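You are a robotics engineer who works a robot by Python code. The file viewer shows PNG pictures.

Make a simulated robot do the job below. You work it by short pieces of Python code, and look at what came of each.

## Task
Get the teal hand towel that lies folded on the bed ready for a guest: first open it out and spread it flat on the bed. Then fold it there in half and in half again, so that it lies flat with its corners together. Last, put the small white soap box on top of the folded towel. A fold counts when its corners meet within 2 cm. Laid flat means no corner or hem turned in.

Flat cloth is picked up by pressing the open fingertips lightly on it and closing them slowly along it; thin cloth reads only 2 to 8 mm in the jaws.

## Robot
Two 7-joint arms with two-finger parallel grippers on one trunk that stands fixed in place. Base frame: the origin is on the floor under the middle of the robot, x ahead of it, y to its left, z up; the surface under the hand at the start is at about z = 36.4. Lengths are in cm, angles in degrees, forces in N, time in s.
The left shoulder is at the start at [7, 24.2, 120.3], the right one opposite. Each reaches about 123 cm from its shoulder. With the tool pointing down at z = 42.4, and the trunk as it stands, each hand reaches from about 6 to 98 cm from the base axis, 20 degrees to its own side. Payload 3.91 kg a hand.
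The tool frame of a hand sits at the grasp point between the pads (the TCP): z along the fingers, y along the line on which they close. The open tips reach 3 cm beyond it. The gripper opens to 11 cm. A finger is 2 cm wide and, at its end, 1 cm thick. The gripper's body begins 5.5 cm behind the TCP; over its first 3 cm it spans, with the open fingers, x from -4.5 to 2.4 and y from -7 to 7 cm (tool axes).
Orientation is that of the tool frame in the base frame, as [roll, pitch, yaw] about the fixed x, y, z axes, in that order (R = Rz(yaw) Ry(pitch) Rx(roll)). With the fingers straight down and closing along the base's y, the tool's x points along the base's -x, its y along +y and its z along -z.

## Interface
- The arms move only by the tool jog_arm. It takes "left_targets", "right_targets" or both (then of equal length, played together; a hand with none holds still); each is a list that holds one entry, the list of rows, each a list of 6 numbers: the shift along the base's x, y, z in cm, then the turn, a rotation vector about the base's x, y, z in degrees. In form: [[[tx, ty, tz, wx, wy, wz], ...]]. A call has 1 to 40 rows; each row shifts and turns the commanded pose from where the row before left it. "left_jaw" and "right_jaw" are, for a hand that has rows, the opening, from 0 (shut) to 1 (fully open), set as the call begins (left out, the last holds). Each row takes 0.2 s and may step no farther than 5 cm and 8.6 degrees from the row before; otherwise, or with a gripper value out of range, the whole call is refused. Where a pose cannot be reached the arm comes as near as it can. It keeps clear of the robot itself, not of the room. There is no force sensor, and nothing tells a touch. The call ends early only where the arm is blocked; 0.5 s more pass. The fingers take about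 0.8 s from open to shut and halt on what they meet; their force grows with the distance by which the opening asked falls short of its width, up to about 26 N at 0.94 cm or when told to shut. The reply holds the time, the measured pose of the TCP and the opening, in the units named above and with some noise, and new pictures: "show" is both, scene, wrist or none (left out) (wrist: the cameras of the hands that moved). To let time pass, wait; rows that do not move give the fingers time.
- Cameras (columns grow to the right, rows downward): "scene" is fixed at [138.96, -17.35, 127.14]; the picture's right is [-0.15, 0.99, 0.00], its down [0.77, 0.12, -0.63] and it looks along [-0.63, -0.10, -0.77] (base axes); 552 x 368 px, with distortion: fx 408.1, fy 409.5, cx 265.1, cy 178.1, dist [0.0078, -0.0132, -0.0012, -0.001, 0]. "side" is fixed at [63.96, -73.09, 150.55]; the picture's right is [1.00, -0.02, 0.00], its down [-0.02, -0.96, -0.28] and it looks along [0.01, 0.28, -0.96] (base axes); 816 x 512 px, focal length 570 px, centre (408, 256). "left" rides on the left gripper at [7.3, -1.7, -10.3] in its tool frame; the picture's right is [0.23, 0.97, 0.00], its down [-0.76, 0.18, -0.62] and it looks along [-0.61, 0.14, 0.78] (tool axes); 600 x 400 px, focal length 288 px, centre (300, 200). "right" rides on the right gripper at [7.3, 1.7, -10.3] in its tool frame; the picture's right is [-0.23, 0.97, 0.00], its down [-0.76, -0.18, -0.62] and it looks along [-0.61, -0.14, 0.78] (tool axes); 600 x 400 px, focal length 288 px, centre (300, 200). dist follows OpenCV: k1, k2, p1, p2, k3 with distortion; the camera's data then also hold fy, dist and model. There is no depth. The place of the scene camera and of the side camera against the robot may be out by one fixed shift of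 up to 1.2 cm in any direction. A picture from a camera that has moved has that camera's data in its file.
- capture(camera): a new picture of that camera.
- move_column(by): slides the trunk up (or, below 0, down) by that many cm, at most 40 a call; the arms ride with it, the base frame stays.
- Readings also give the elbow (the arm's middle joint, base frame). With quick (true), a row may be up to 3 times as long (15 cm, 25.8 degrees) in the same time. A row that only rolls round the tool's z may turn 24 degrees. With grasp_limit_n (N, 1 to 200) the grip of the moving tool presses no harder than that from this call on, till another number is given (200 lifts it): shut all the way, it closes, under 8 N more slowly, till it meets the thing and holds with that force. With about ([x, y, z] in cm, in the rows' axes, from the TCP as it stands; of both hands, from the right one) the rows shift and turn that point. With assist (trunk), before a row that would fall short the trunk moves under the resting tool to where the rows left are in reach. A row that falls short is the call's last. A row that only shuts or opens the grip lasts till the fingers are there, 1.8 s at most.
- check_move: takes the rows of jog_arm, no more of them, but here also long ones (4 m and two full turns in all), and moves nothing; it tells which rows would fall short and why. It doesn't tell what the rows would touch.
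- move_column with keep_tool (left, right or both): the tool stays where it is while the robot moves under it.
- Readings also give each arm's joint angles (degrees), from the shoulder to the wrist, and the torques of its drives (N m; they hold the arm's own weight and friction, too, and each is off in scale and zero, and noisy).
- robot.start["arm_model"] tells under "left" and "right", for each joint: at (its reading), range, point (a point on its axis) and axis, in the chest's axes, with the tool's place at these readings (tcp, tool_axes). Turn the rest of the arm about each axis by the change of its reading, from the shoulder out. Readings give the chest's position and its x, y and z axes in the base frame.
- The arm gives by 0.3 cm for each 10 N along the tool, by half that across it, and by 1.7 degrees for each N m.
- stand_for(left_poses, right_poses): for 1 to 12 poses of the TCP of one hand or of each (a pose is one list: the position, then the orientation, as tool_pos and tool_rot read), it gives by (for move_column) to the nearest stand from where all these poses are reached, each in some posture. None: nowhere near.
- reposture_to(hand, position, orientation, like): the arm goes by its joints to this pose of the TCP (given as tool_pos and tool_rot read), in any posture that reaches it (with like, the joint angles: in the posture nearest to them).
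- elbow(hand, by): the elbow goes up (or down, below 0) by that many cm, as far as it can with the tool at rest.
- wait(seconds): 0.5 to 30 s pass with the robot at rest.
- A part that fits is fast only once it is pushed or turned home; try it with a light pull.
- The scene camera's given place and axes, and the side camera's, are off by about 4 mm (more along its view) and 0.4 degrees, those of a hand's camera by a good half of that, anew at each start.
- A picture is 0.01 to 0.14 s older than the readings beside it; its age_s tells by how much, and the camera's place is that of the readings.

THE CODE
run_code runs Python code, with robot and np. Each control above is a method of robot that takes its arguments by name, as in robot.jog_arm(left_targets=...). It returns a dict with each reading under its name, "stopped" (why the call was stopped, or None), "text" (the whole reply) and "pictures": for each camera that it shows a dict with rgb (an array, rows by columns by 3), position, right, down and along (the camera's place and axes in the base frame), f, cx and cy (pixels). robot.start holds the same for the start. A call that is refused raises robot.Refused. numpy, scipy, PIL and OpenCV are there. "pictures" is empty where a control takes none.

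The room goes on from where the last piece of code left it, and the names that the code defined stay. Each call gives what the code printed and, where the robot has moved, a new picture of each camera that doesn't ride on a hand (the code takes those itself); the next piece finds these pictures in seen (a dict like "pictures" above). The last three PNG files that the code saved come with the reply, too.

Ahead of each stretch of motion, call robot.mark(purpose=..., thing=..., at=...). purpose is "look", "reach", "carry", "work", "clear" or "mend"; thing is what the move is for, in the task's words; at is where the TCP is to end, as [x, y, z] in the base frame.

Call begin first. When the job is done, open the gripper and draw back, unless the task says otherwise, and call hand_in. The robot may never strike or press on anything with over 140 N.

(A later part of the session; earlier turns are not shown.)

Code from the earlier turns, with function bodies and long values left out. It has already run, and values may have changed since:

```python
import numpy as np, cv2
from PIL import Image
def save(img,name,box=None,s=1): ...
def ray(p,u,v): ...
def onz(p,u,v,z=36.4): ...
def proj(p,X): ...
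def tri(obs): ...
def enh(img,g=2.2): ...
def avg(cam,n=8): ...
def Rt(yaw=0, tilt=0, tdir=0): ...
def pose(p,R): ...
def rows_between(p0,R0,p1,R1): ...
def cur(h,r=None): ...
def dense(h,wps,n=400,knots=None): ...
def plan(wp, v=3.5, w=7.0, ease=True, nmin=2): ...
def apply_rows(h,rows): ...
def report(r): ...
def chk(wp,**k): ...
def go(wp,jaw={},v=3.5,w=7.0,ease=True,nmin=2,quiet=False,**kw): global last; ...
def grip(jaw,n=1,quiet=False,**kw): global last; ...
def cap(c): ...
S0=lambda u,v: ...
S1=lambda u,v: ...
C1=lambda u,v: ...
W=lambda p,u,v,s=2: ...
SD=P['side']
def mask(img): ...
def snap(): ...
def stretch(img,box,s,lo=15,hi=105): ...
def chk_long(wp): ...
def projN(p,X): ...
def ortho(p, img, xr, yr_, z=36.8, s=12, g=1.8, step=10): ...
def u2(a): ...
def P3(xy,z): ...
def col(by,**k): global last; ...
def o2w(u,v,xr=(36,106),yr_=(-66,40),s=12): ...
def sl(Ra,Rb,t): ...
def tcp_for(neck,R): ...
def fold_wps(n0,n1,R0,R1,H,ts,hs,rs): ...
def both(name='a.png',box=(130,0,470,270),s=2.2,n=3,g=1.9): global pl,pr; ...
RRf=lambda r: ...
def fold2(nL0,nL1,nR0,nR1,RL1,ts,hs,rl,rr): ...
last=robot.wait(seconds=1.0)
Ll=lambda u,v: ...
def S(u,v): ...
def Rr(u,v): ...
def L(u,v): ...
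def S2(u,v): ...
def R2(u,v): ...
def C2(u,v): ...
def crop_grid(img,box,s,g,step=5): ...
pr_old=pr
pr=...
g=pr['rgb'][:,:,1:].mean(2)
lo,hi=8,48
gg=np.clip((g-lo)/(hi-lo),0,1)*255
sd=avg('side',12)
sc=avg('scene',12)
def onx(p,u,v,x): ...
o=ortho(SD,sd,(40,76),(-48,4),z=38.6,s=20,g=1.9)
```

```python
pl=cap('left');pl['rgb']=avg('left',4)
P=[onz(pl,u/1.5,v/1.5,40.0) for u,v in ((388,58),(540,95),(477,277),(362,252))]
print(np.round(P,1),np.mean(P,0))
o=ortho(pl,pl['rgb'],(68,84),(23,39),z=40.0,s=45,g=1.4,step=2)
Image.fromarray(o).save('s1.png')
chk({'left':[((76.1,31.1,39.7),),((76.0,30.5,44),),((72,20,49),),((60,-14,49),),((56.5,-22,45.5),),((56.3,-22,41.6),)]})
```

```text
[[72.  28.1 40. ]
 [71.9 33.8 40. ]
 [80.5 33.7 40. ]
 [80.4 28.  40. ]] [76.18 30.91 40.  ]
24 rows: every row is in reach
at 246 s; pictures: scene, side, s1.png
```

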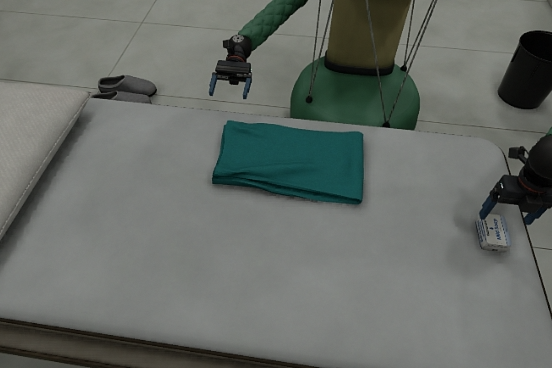

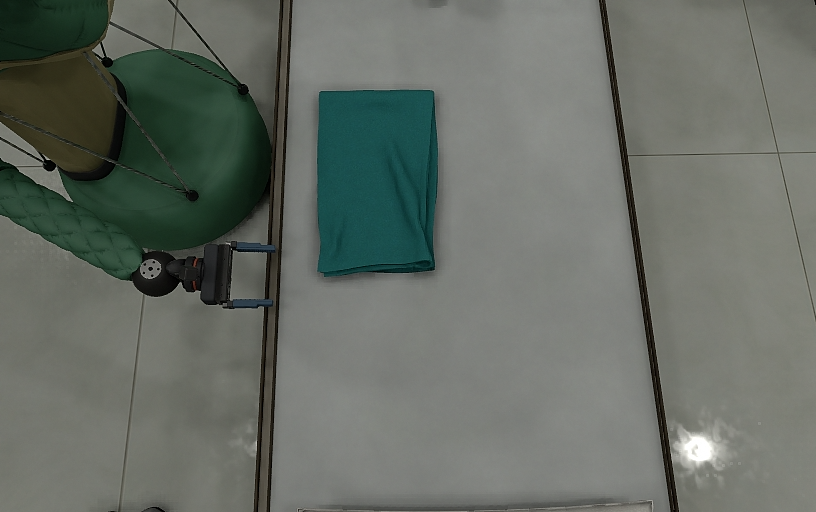

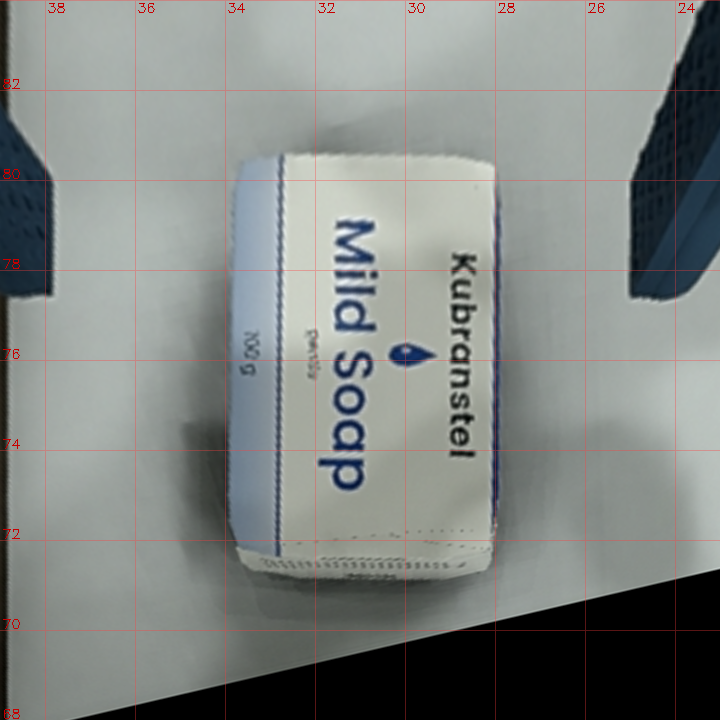

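```python
robot.mark(purpose='reach',thing='small white soap box',at=[76.2,30.9,39.7])
go({'left':[((76.3,30.75,44),),((76.3,30.75,39.9),)]},v=2.0)
grip({'left':0},grasp_limit_n=200)
pl=cap('left');save(enh(pl['rgb'],1.5),'a.png',None,1.5)
```

```text
t 247.7 stopped None chest [0.34, 0.11, 98.26]
left [76.41 30.89 39.73] err [ 0.11  0.14 -0.17] rot err 0.3 open 9.4 elbow [36.04, 59.46, 69.21] 
   q [42.9, 44.2, -63.6, 88.7, 57.8, -80.1, 39.4] tq [43.52, 16.81, 16.57, 10.35, -0.02, -0.06, -0.1]
right [ 35.19 -44.51  42.17] err [ 0.19 -0.01  0.17] rot err 0.3 open 9.89 elbow [-26.03, -20.3, 55.6] 
   q [-41.2, -6.1, 29.7, 120.9, 103.0, -28.6, 88.1] tq [-17.57, 4.12, 6.88, 14.08, 0.96, -0.02, -0.28]
t 248.7 stopped None chest [0.32, 0.1, 98.26]
left [76.42 30.86 39.77] err [ 0.12  0.11 -0.13] rot err 0.3 open 6.07 elbow [36.04, 59.46, 69.21] 
   q [43.0, 44.1, -63.5, 88.7, 57.8, -80.1, 39.4] tq [40.35, 17.06, 14.18, 8.46, 0.1, -0.29, -0.09]
right [ 35.19 -44.51  42.16] err [ 0.19 -0.01  0.16] rot err 0.3 open 9.89 elbow [-26.03, -20.3, 55.6] 
   q [-41.2, -6.1, 29.7, 120.9, 102.9, -28.6, 88.1] tq [-17.29, 4.12, 6.85, 14.5, 1.05, -0.02, -0.28]
at 249 s; pictures: scene, side, a.png
```

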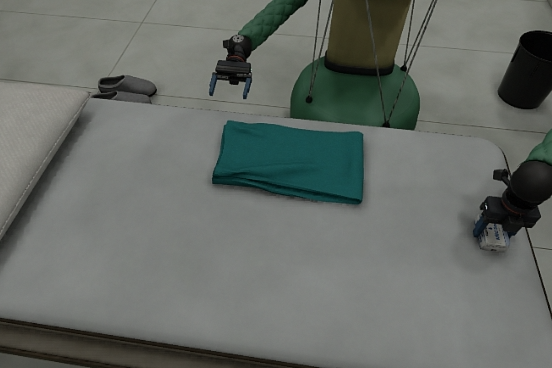

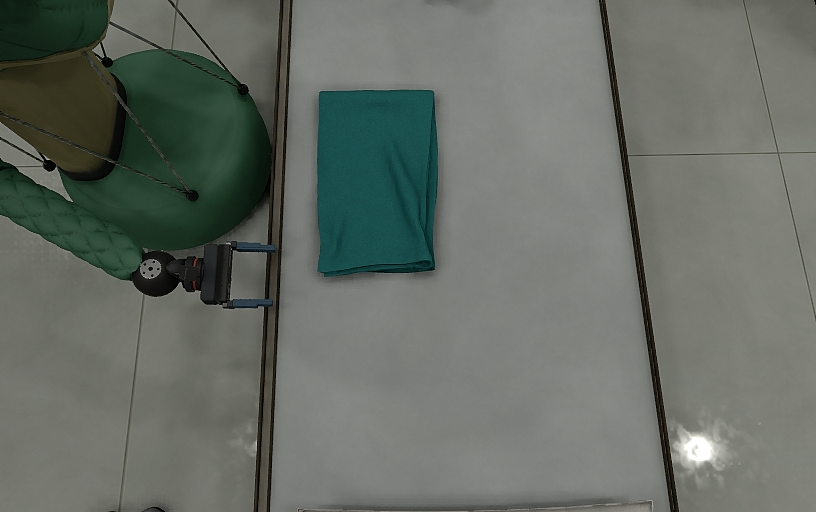

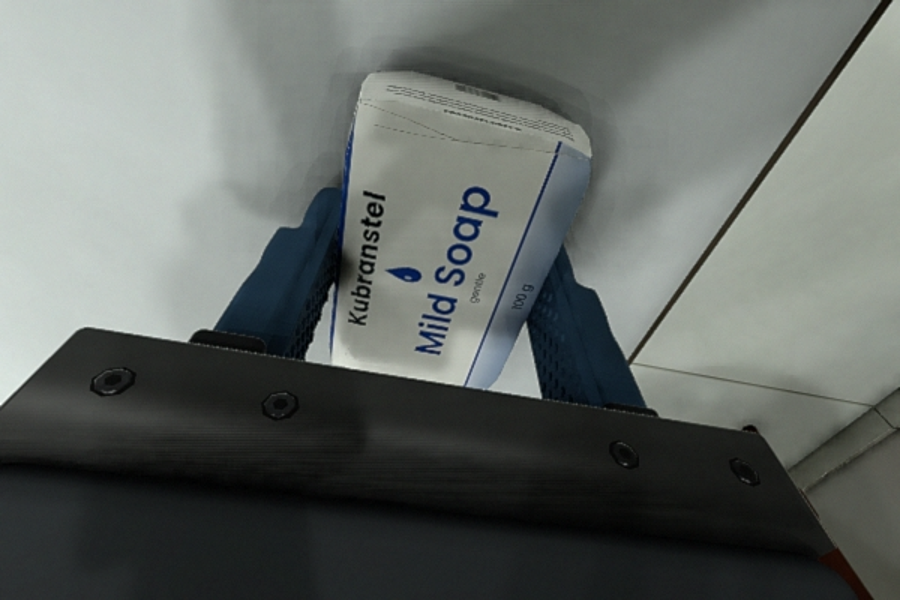

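```python
robot.mark(purpose='carry',thing='small white soap box',at=[56.2,-22,41.9])
go({'left':[((76.2,30.4,42.5),),((75.2,27.5,45.3),),((72.5,20,46.8),),((59.5,-13,47),),((56.9,-20.3,45.8),),((56.2,-22.2,43.8),)]},v=3.0)
pl=cap('left');pr=cap('right');pr['rgb']=avg('right',4)
save(np.hstack([enh(pl['rgb'],1.5),enh(pr['rgb'],1.7)]),'a.png',None,1.5)
```

```text
t 254.4 stopped None chest [0.29, -0.25, 98.14]
left [ 56.26 -22.05  43.32] err [ 0.06  0.15 -0.48] rot err 0.2 open 6.07 elbow [43.59, 26.56, 58.97] 
   q [42.2, 6.3, -76.8, 94.6, 42.4, -97.3, 79.0] tq [40.26, -12.66, 12.56, 14.52, -0.09, 0.15, -0.15]
right [ 35.22 -44.65  41.97] err [ 0.22 -0.15 -0.03] rot err 0.5 open 9.89 elbow [-26.08, -20.32, 55.83] 
   q [-41.2, -6.2, 29.6, 120.9, 102.9, -28.5, 88.1] tq [-17.52, 4.92, 7.39, 15.35, 0.92, 0.07, -0.13]
at 254 s; pictures: scene, side, a.png
```

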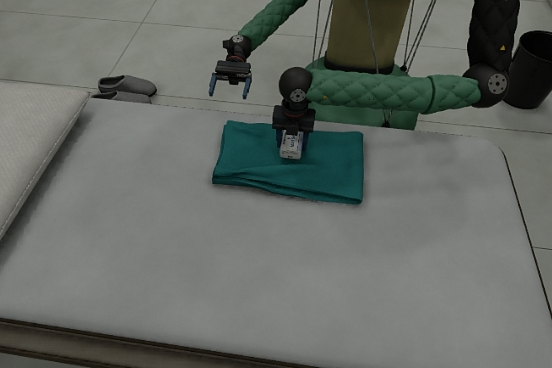

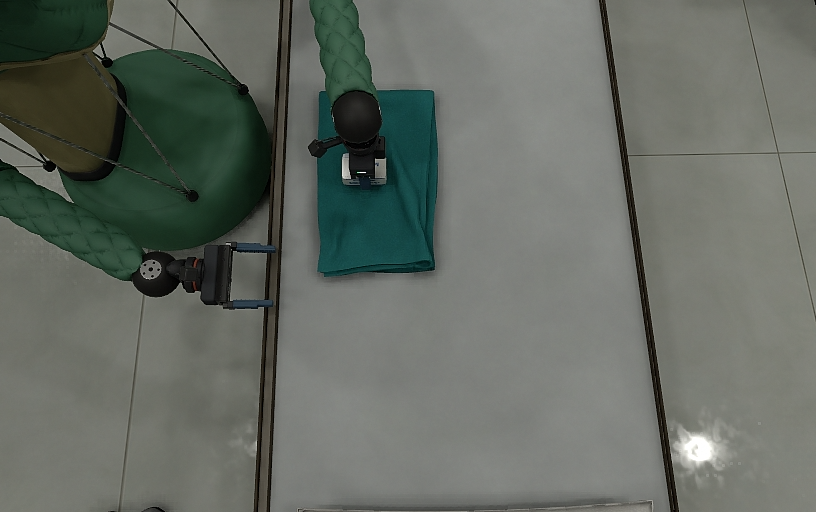

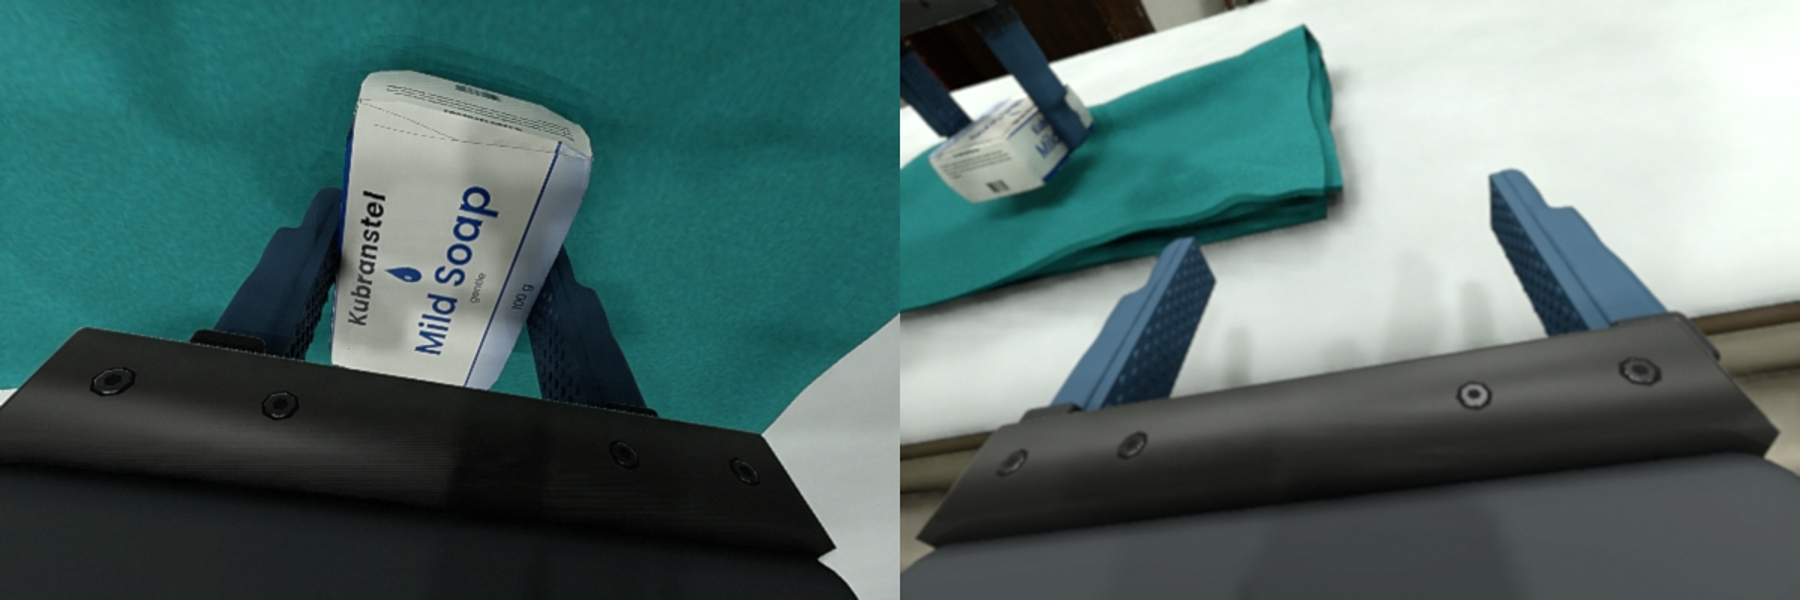

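```python
b0=enh(pr['rgb'],1.9)[40:160,0:160]
go({'left':[((56.2,-22.2,42.15),)]},v=0.6)
pl=cap('left');pr=cap('right');pr['rgb']=avg('right',6)
save(np.hstack([b0,enh(pr['rgb'],1.9)[40:160,0:160]]),'s2.png',None,5)
save(enh(pl['rgb'],1.8),'a.png',(150,0,480,280),3)
```

```text
t 256.0 stopped None chest [0.29, -0.25, 98.14]
left [ 56.31 -21.97  41.99] err [ 0.11  0.23 -0.16] rot err 0.2 open 6.07 elbow [43.19, 26.52, 58.29] 
   q [41.6, 6.3, -77.1, 93.4, 41.6, -96.1, 78.5] tq [40.15, -12.59, 13.14, 14.3, -0.18, -0.01, -0.02]
right [ 35.21 -44.66  41.97] err [ 0.21 -0.16 -0.03] rot err 0.5 open 9.89 elbow [-26.08, -20.32, 55.83] 
   q [-41.2, -6.2, 29.6, 120.9, 102.9, -28.6, 88.1] tq [-17.6, 4.08, 7.52, 15.0, 0.85, 0.12, -0.17]
at 256 s; pictures: scene, side, s2.png, a.png
```

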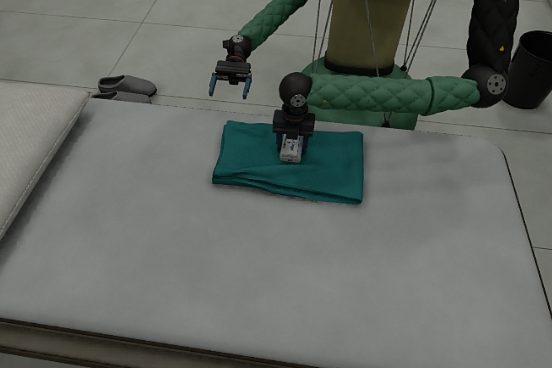

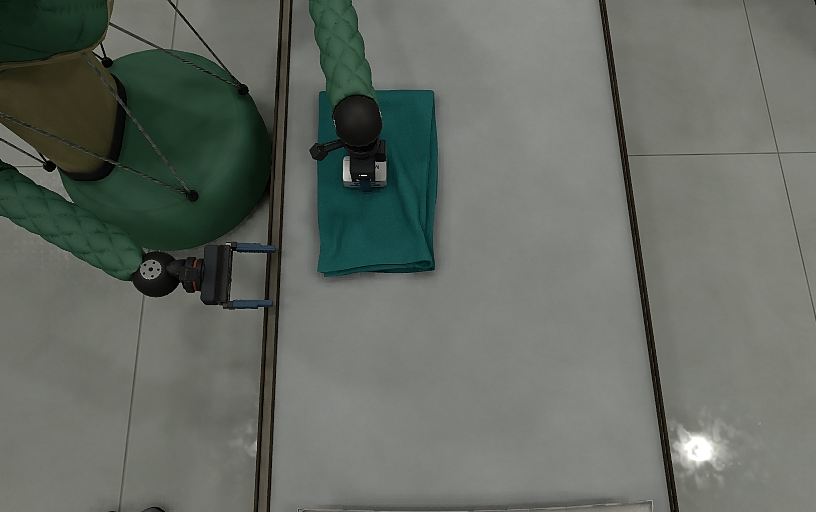

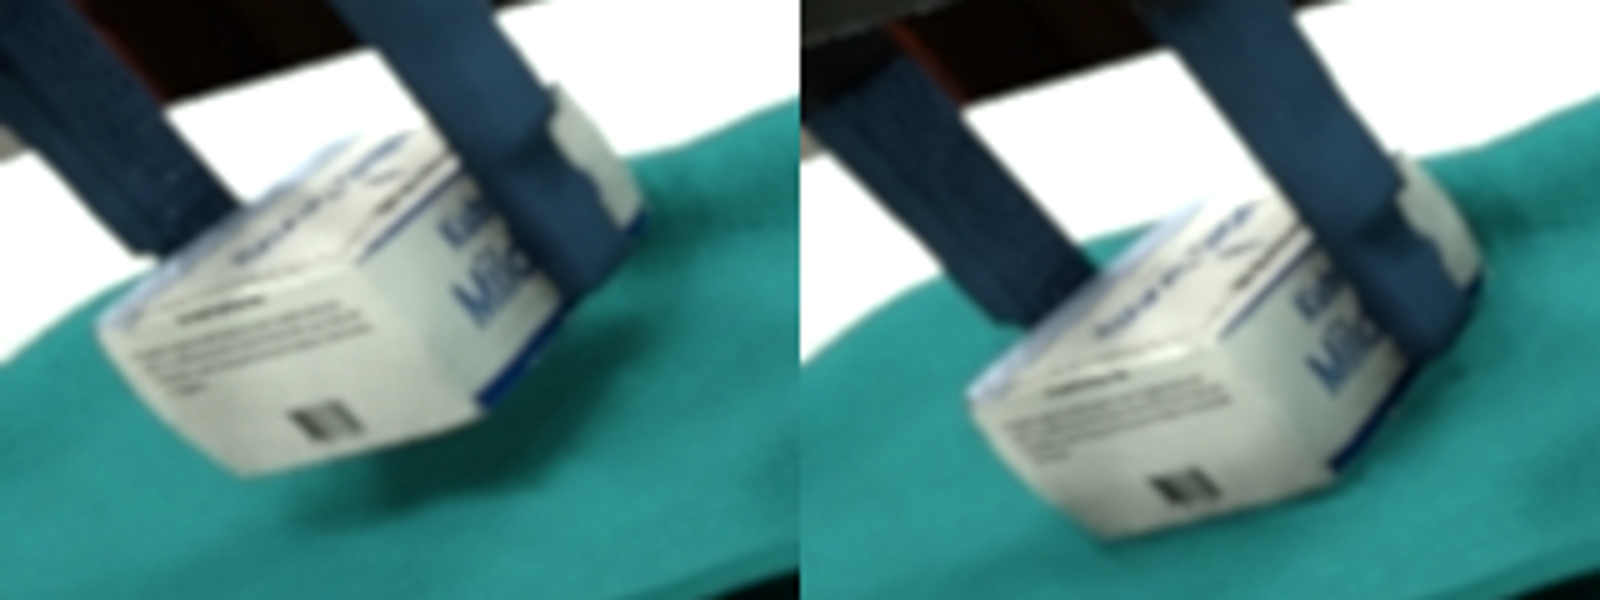

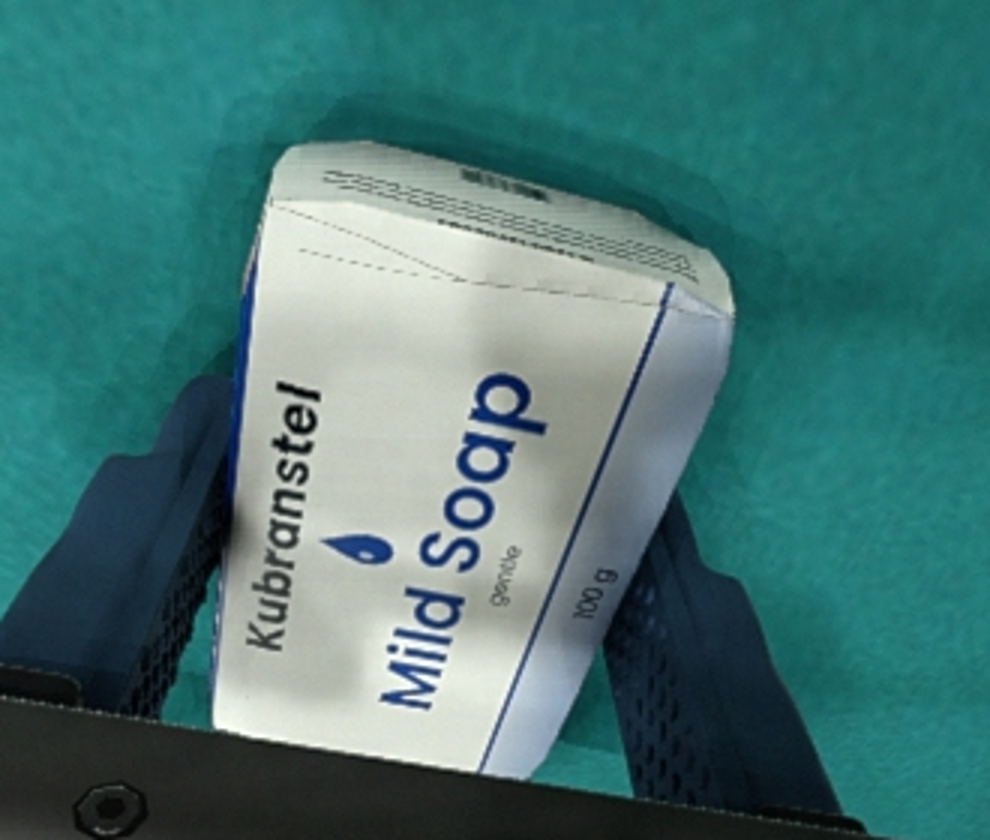

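```python
wp={'left':[((56.2,-22.2,48.5),),((54,-17,55),),((46,2,63),)]}
ok=chk(wp,v=3.5)
robot.mark(purpose='clear',thing='small white soap box',at=[46,2,63])
grip({'left':0.76},quiet=True)
print(last['text'][:400])
if ok: go(wp,jaw={'left':1.0},v=3.5)
sd=avg('side',12); sc=avg('scene',12)
pr=cap('right');pr['rgb']=avg('right',20)
save(enh(sd,1.7),'s1.png',(300,75,455,290),5)
save(enh(pr['rgb'],1.7),'s2.png',(0,0,330,230),4.5)
save(enh(sc,1.8),'s3.png',(200,110,380,215),7)
```

```text
13 rows: every row is in reach
t: 256.8
left_tool_pos: [56.34, -21.92, 41.94]
left_tool_rot: [-179.9, 0.2, -179.9]
left_opening: 8.38
left_joint angles: [41.6, 6.3, -77.1, 93.4, 41.7, -96.1, 78.4]
left_joint torques: [40.2, -12.79, 12.19, 12.8, 0.0, -0.02, -0.05]
left_elbow: [43.19, 26.52, 58.29]
right_tool_pos: [35.21, -44.66, 41.97]
right_tool_rot: [-178.3, -81.6, -1.8]
right_opening: 9.89
right_joint angles: [-41.2, -6.2, 29
t 259.9 stopped None chest [0.2, 0.05, 98.11]
left [45.97  2.28 63.02] err [-0.03  0.28  0.02] rot err 0.2 open 10.98 elbow [48.07, 51.71, 75.37] 
   q [60.5, 34.4, -83.0, 134.5, 65.1, -99.3, 96.4] tq [39.36, 2.58, 13.69, 7.94, 0.02, -0.14, -0.02]
right [ 35.26 -44.7   42.14] err [ 0.26 -0.2   0.14] rot err 0.4 open 9.89 elbow [-26.27, -20.69, 55.4] 
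   q [-41.3, -6.0, 29.6, 121.0, 102.8, -28.4, 88.4] tq [-17.13, 4.55, 6.15, 13.7, 0.93, 0.11, -0.27]
at 260 s; pictures: scene, side, s1.png, s2.png, s3.png
```

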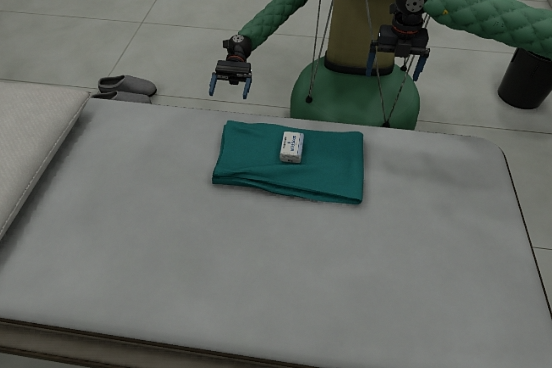

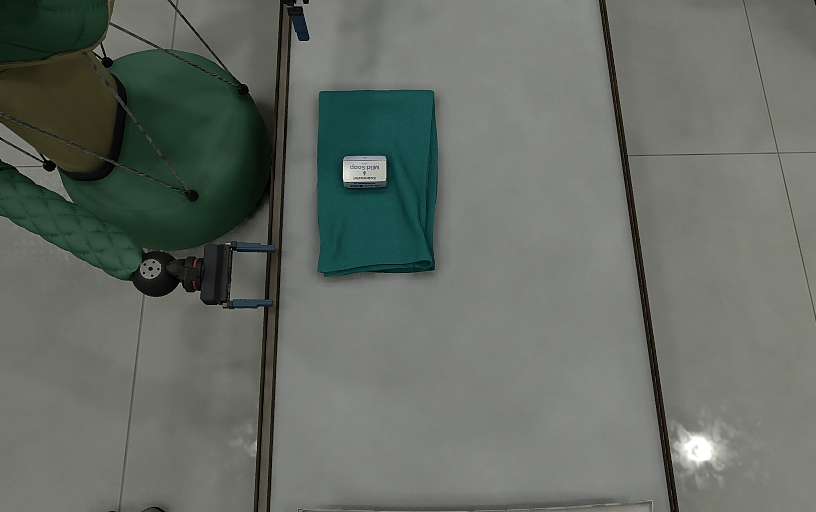

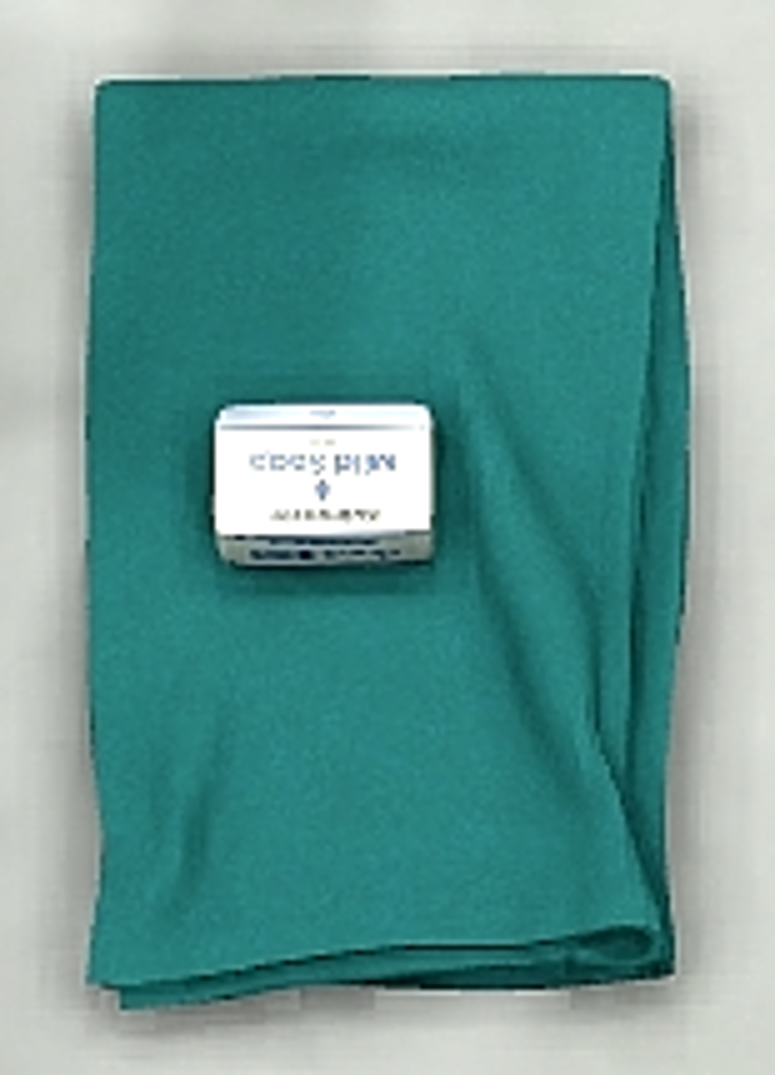

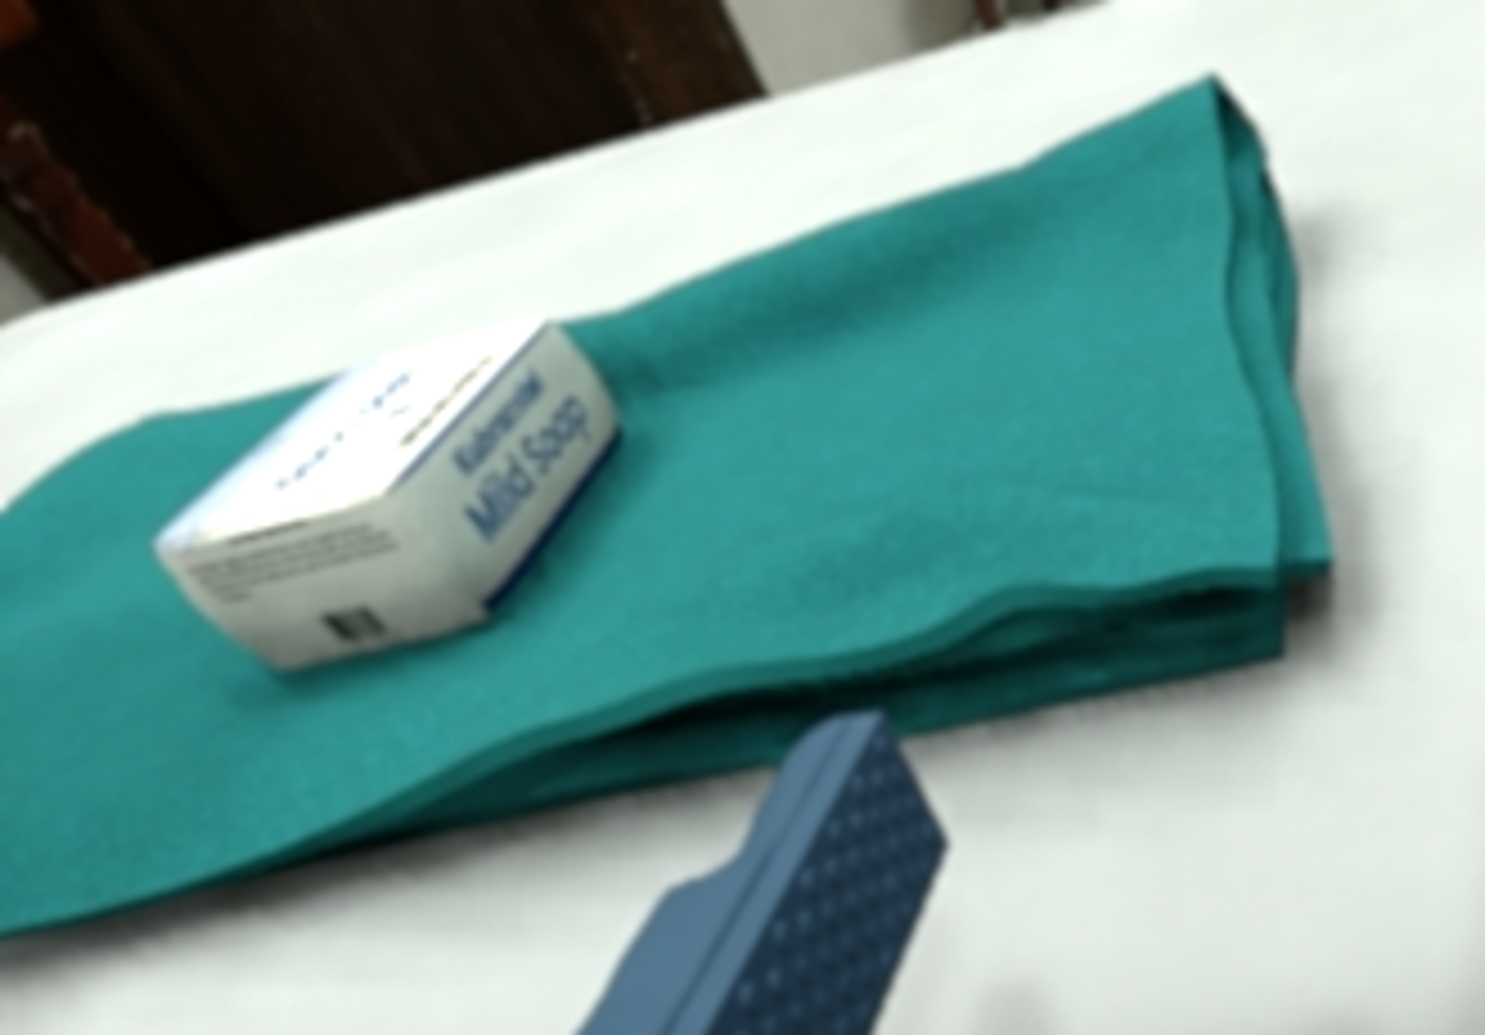

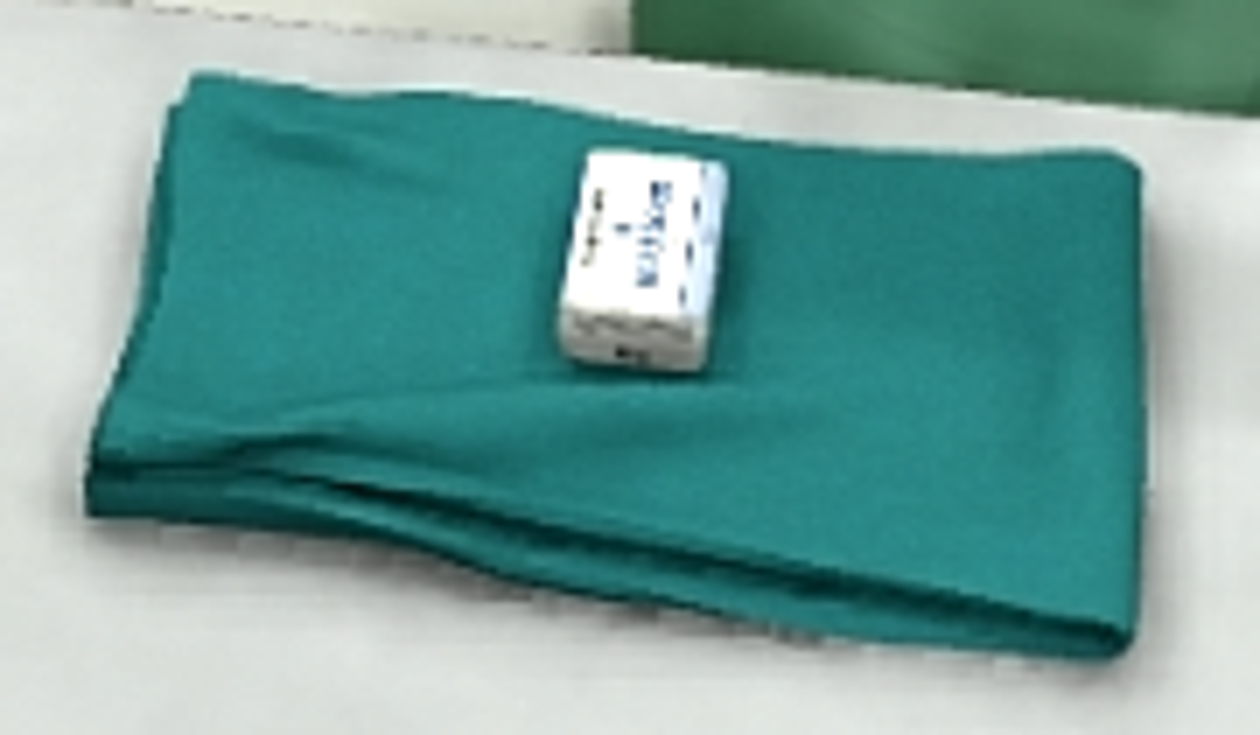

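```python
wp={'right':[((34,-46,58),Rt(180,80,0))]}
sd0=sd.copy()
if chk(wp,v=3.0):
    robot.mark(purpose='clear',thing='teal hand towel',at=[34,-46,58])
    go(wp,jaw={'right':1.0},v=3.0)
robot.wait(seconds=2)
sd=avg('side',12)
print('change on the towel',np.abs(sd-sd0)[85:285,312:445].mean(),np.percentile(np.abs(sd-sd0)[85:285,312:445],99.9))
save(enh(sd,1.7),'s1.png',(300,75,455,290),5)
s0=robot.start['pictures']['scene']['rgb']
save(np.hstack([enh(s0,1.5),enh(avg('scene',4),1.5)]),'s3.png',None,1.6)
```

```text
8 rows: every row is in reach
t 262.6 stopped None chest [0.17, -0.0, 98.11]
left [45.94  2.15 63.08] err [-0.06  0.15  0.08] rot err 0.2 open 10.98 elbow [48.07, 51.71, 75.37] 
   q [60.5, 34.4, -83.0, 134.4, 65.2, -99.3, 96.3] tq [39.79, 3.57, 13.72, 8.0, -0.03, -0.03, -0.1]
right [ 34.16 -46.08  58.15] err [ 0.16 -0.08  0.15] rot err 0.3 open 10.97 elbow [-31.73, -28.23, 60.26] 
   q [-48.5, 1.9, 32.9, 139.0, 76.7, -24.8, 127.8] tq [-21.32, 7.47, 9.9, 15.16, 0.75, 0.72, -0.24]
change on the towel 0.6939170843776107 8.75
at 265 s; pictures: scene, side, s1.png, s3.png
```

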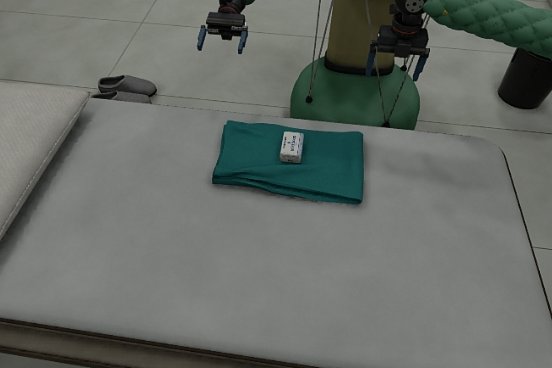

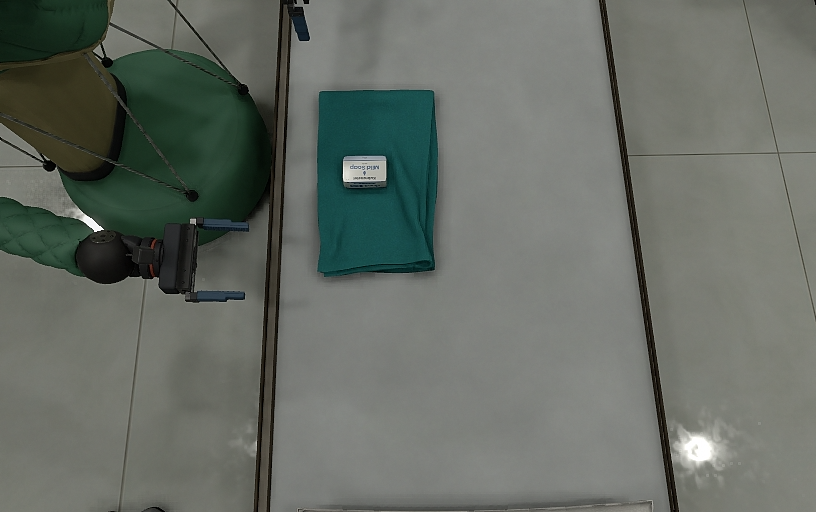

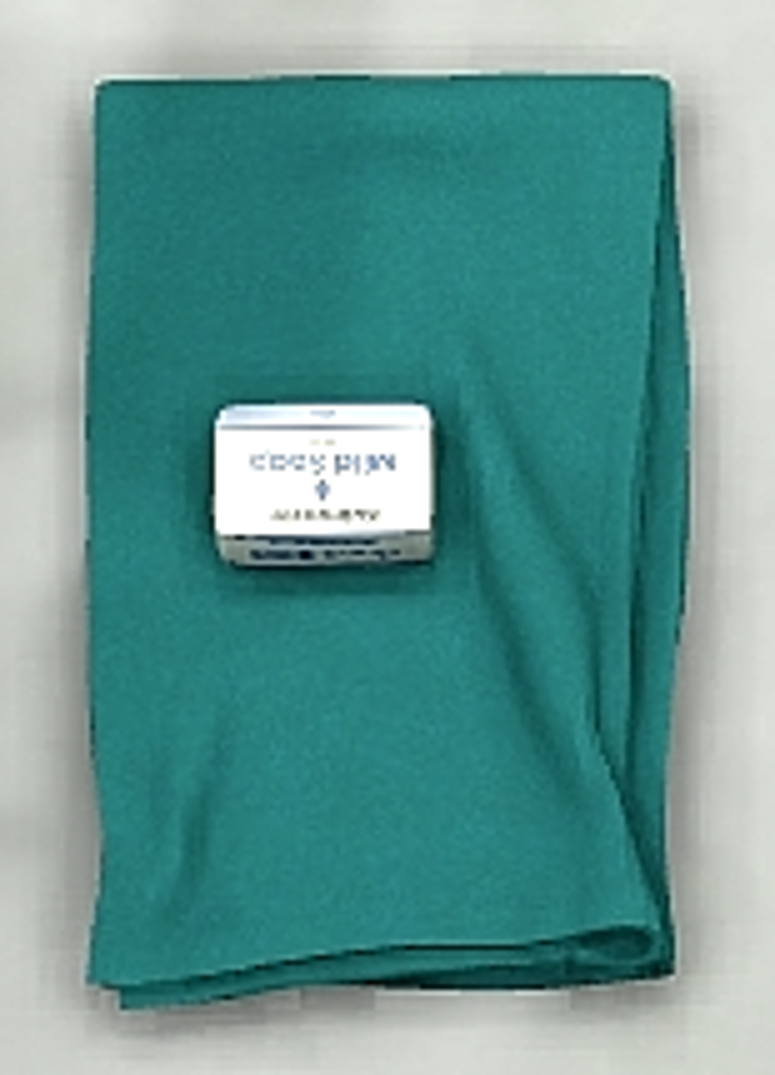

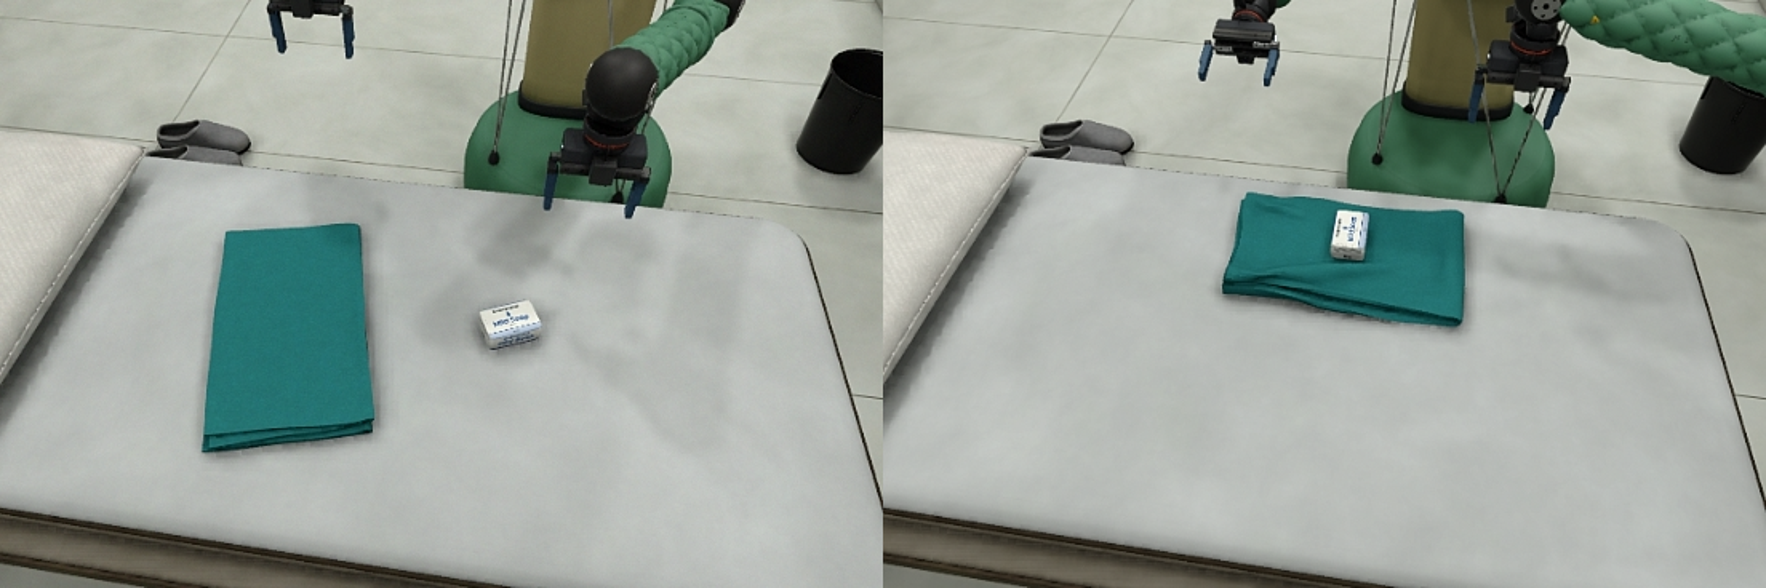

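Request:
hand_in()

```text
Handed in.
```

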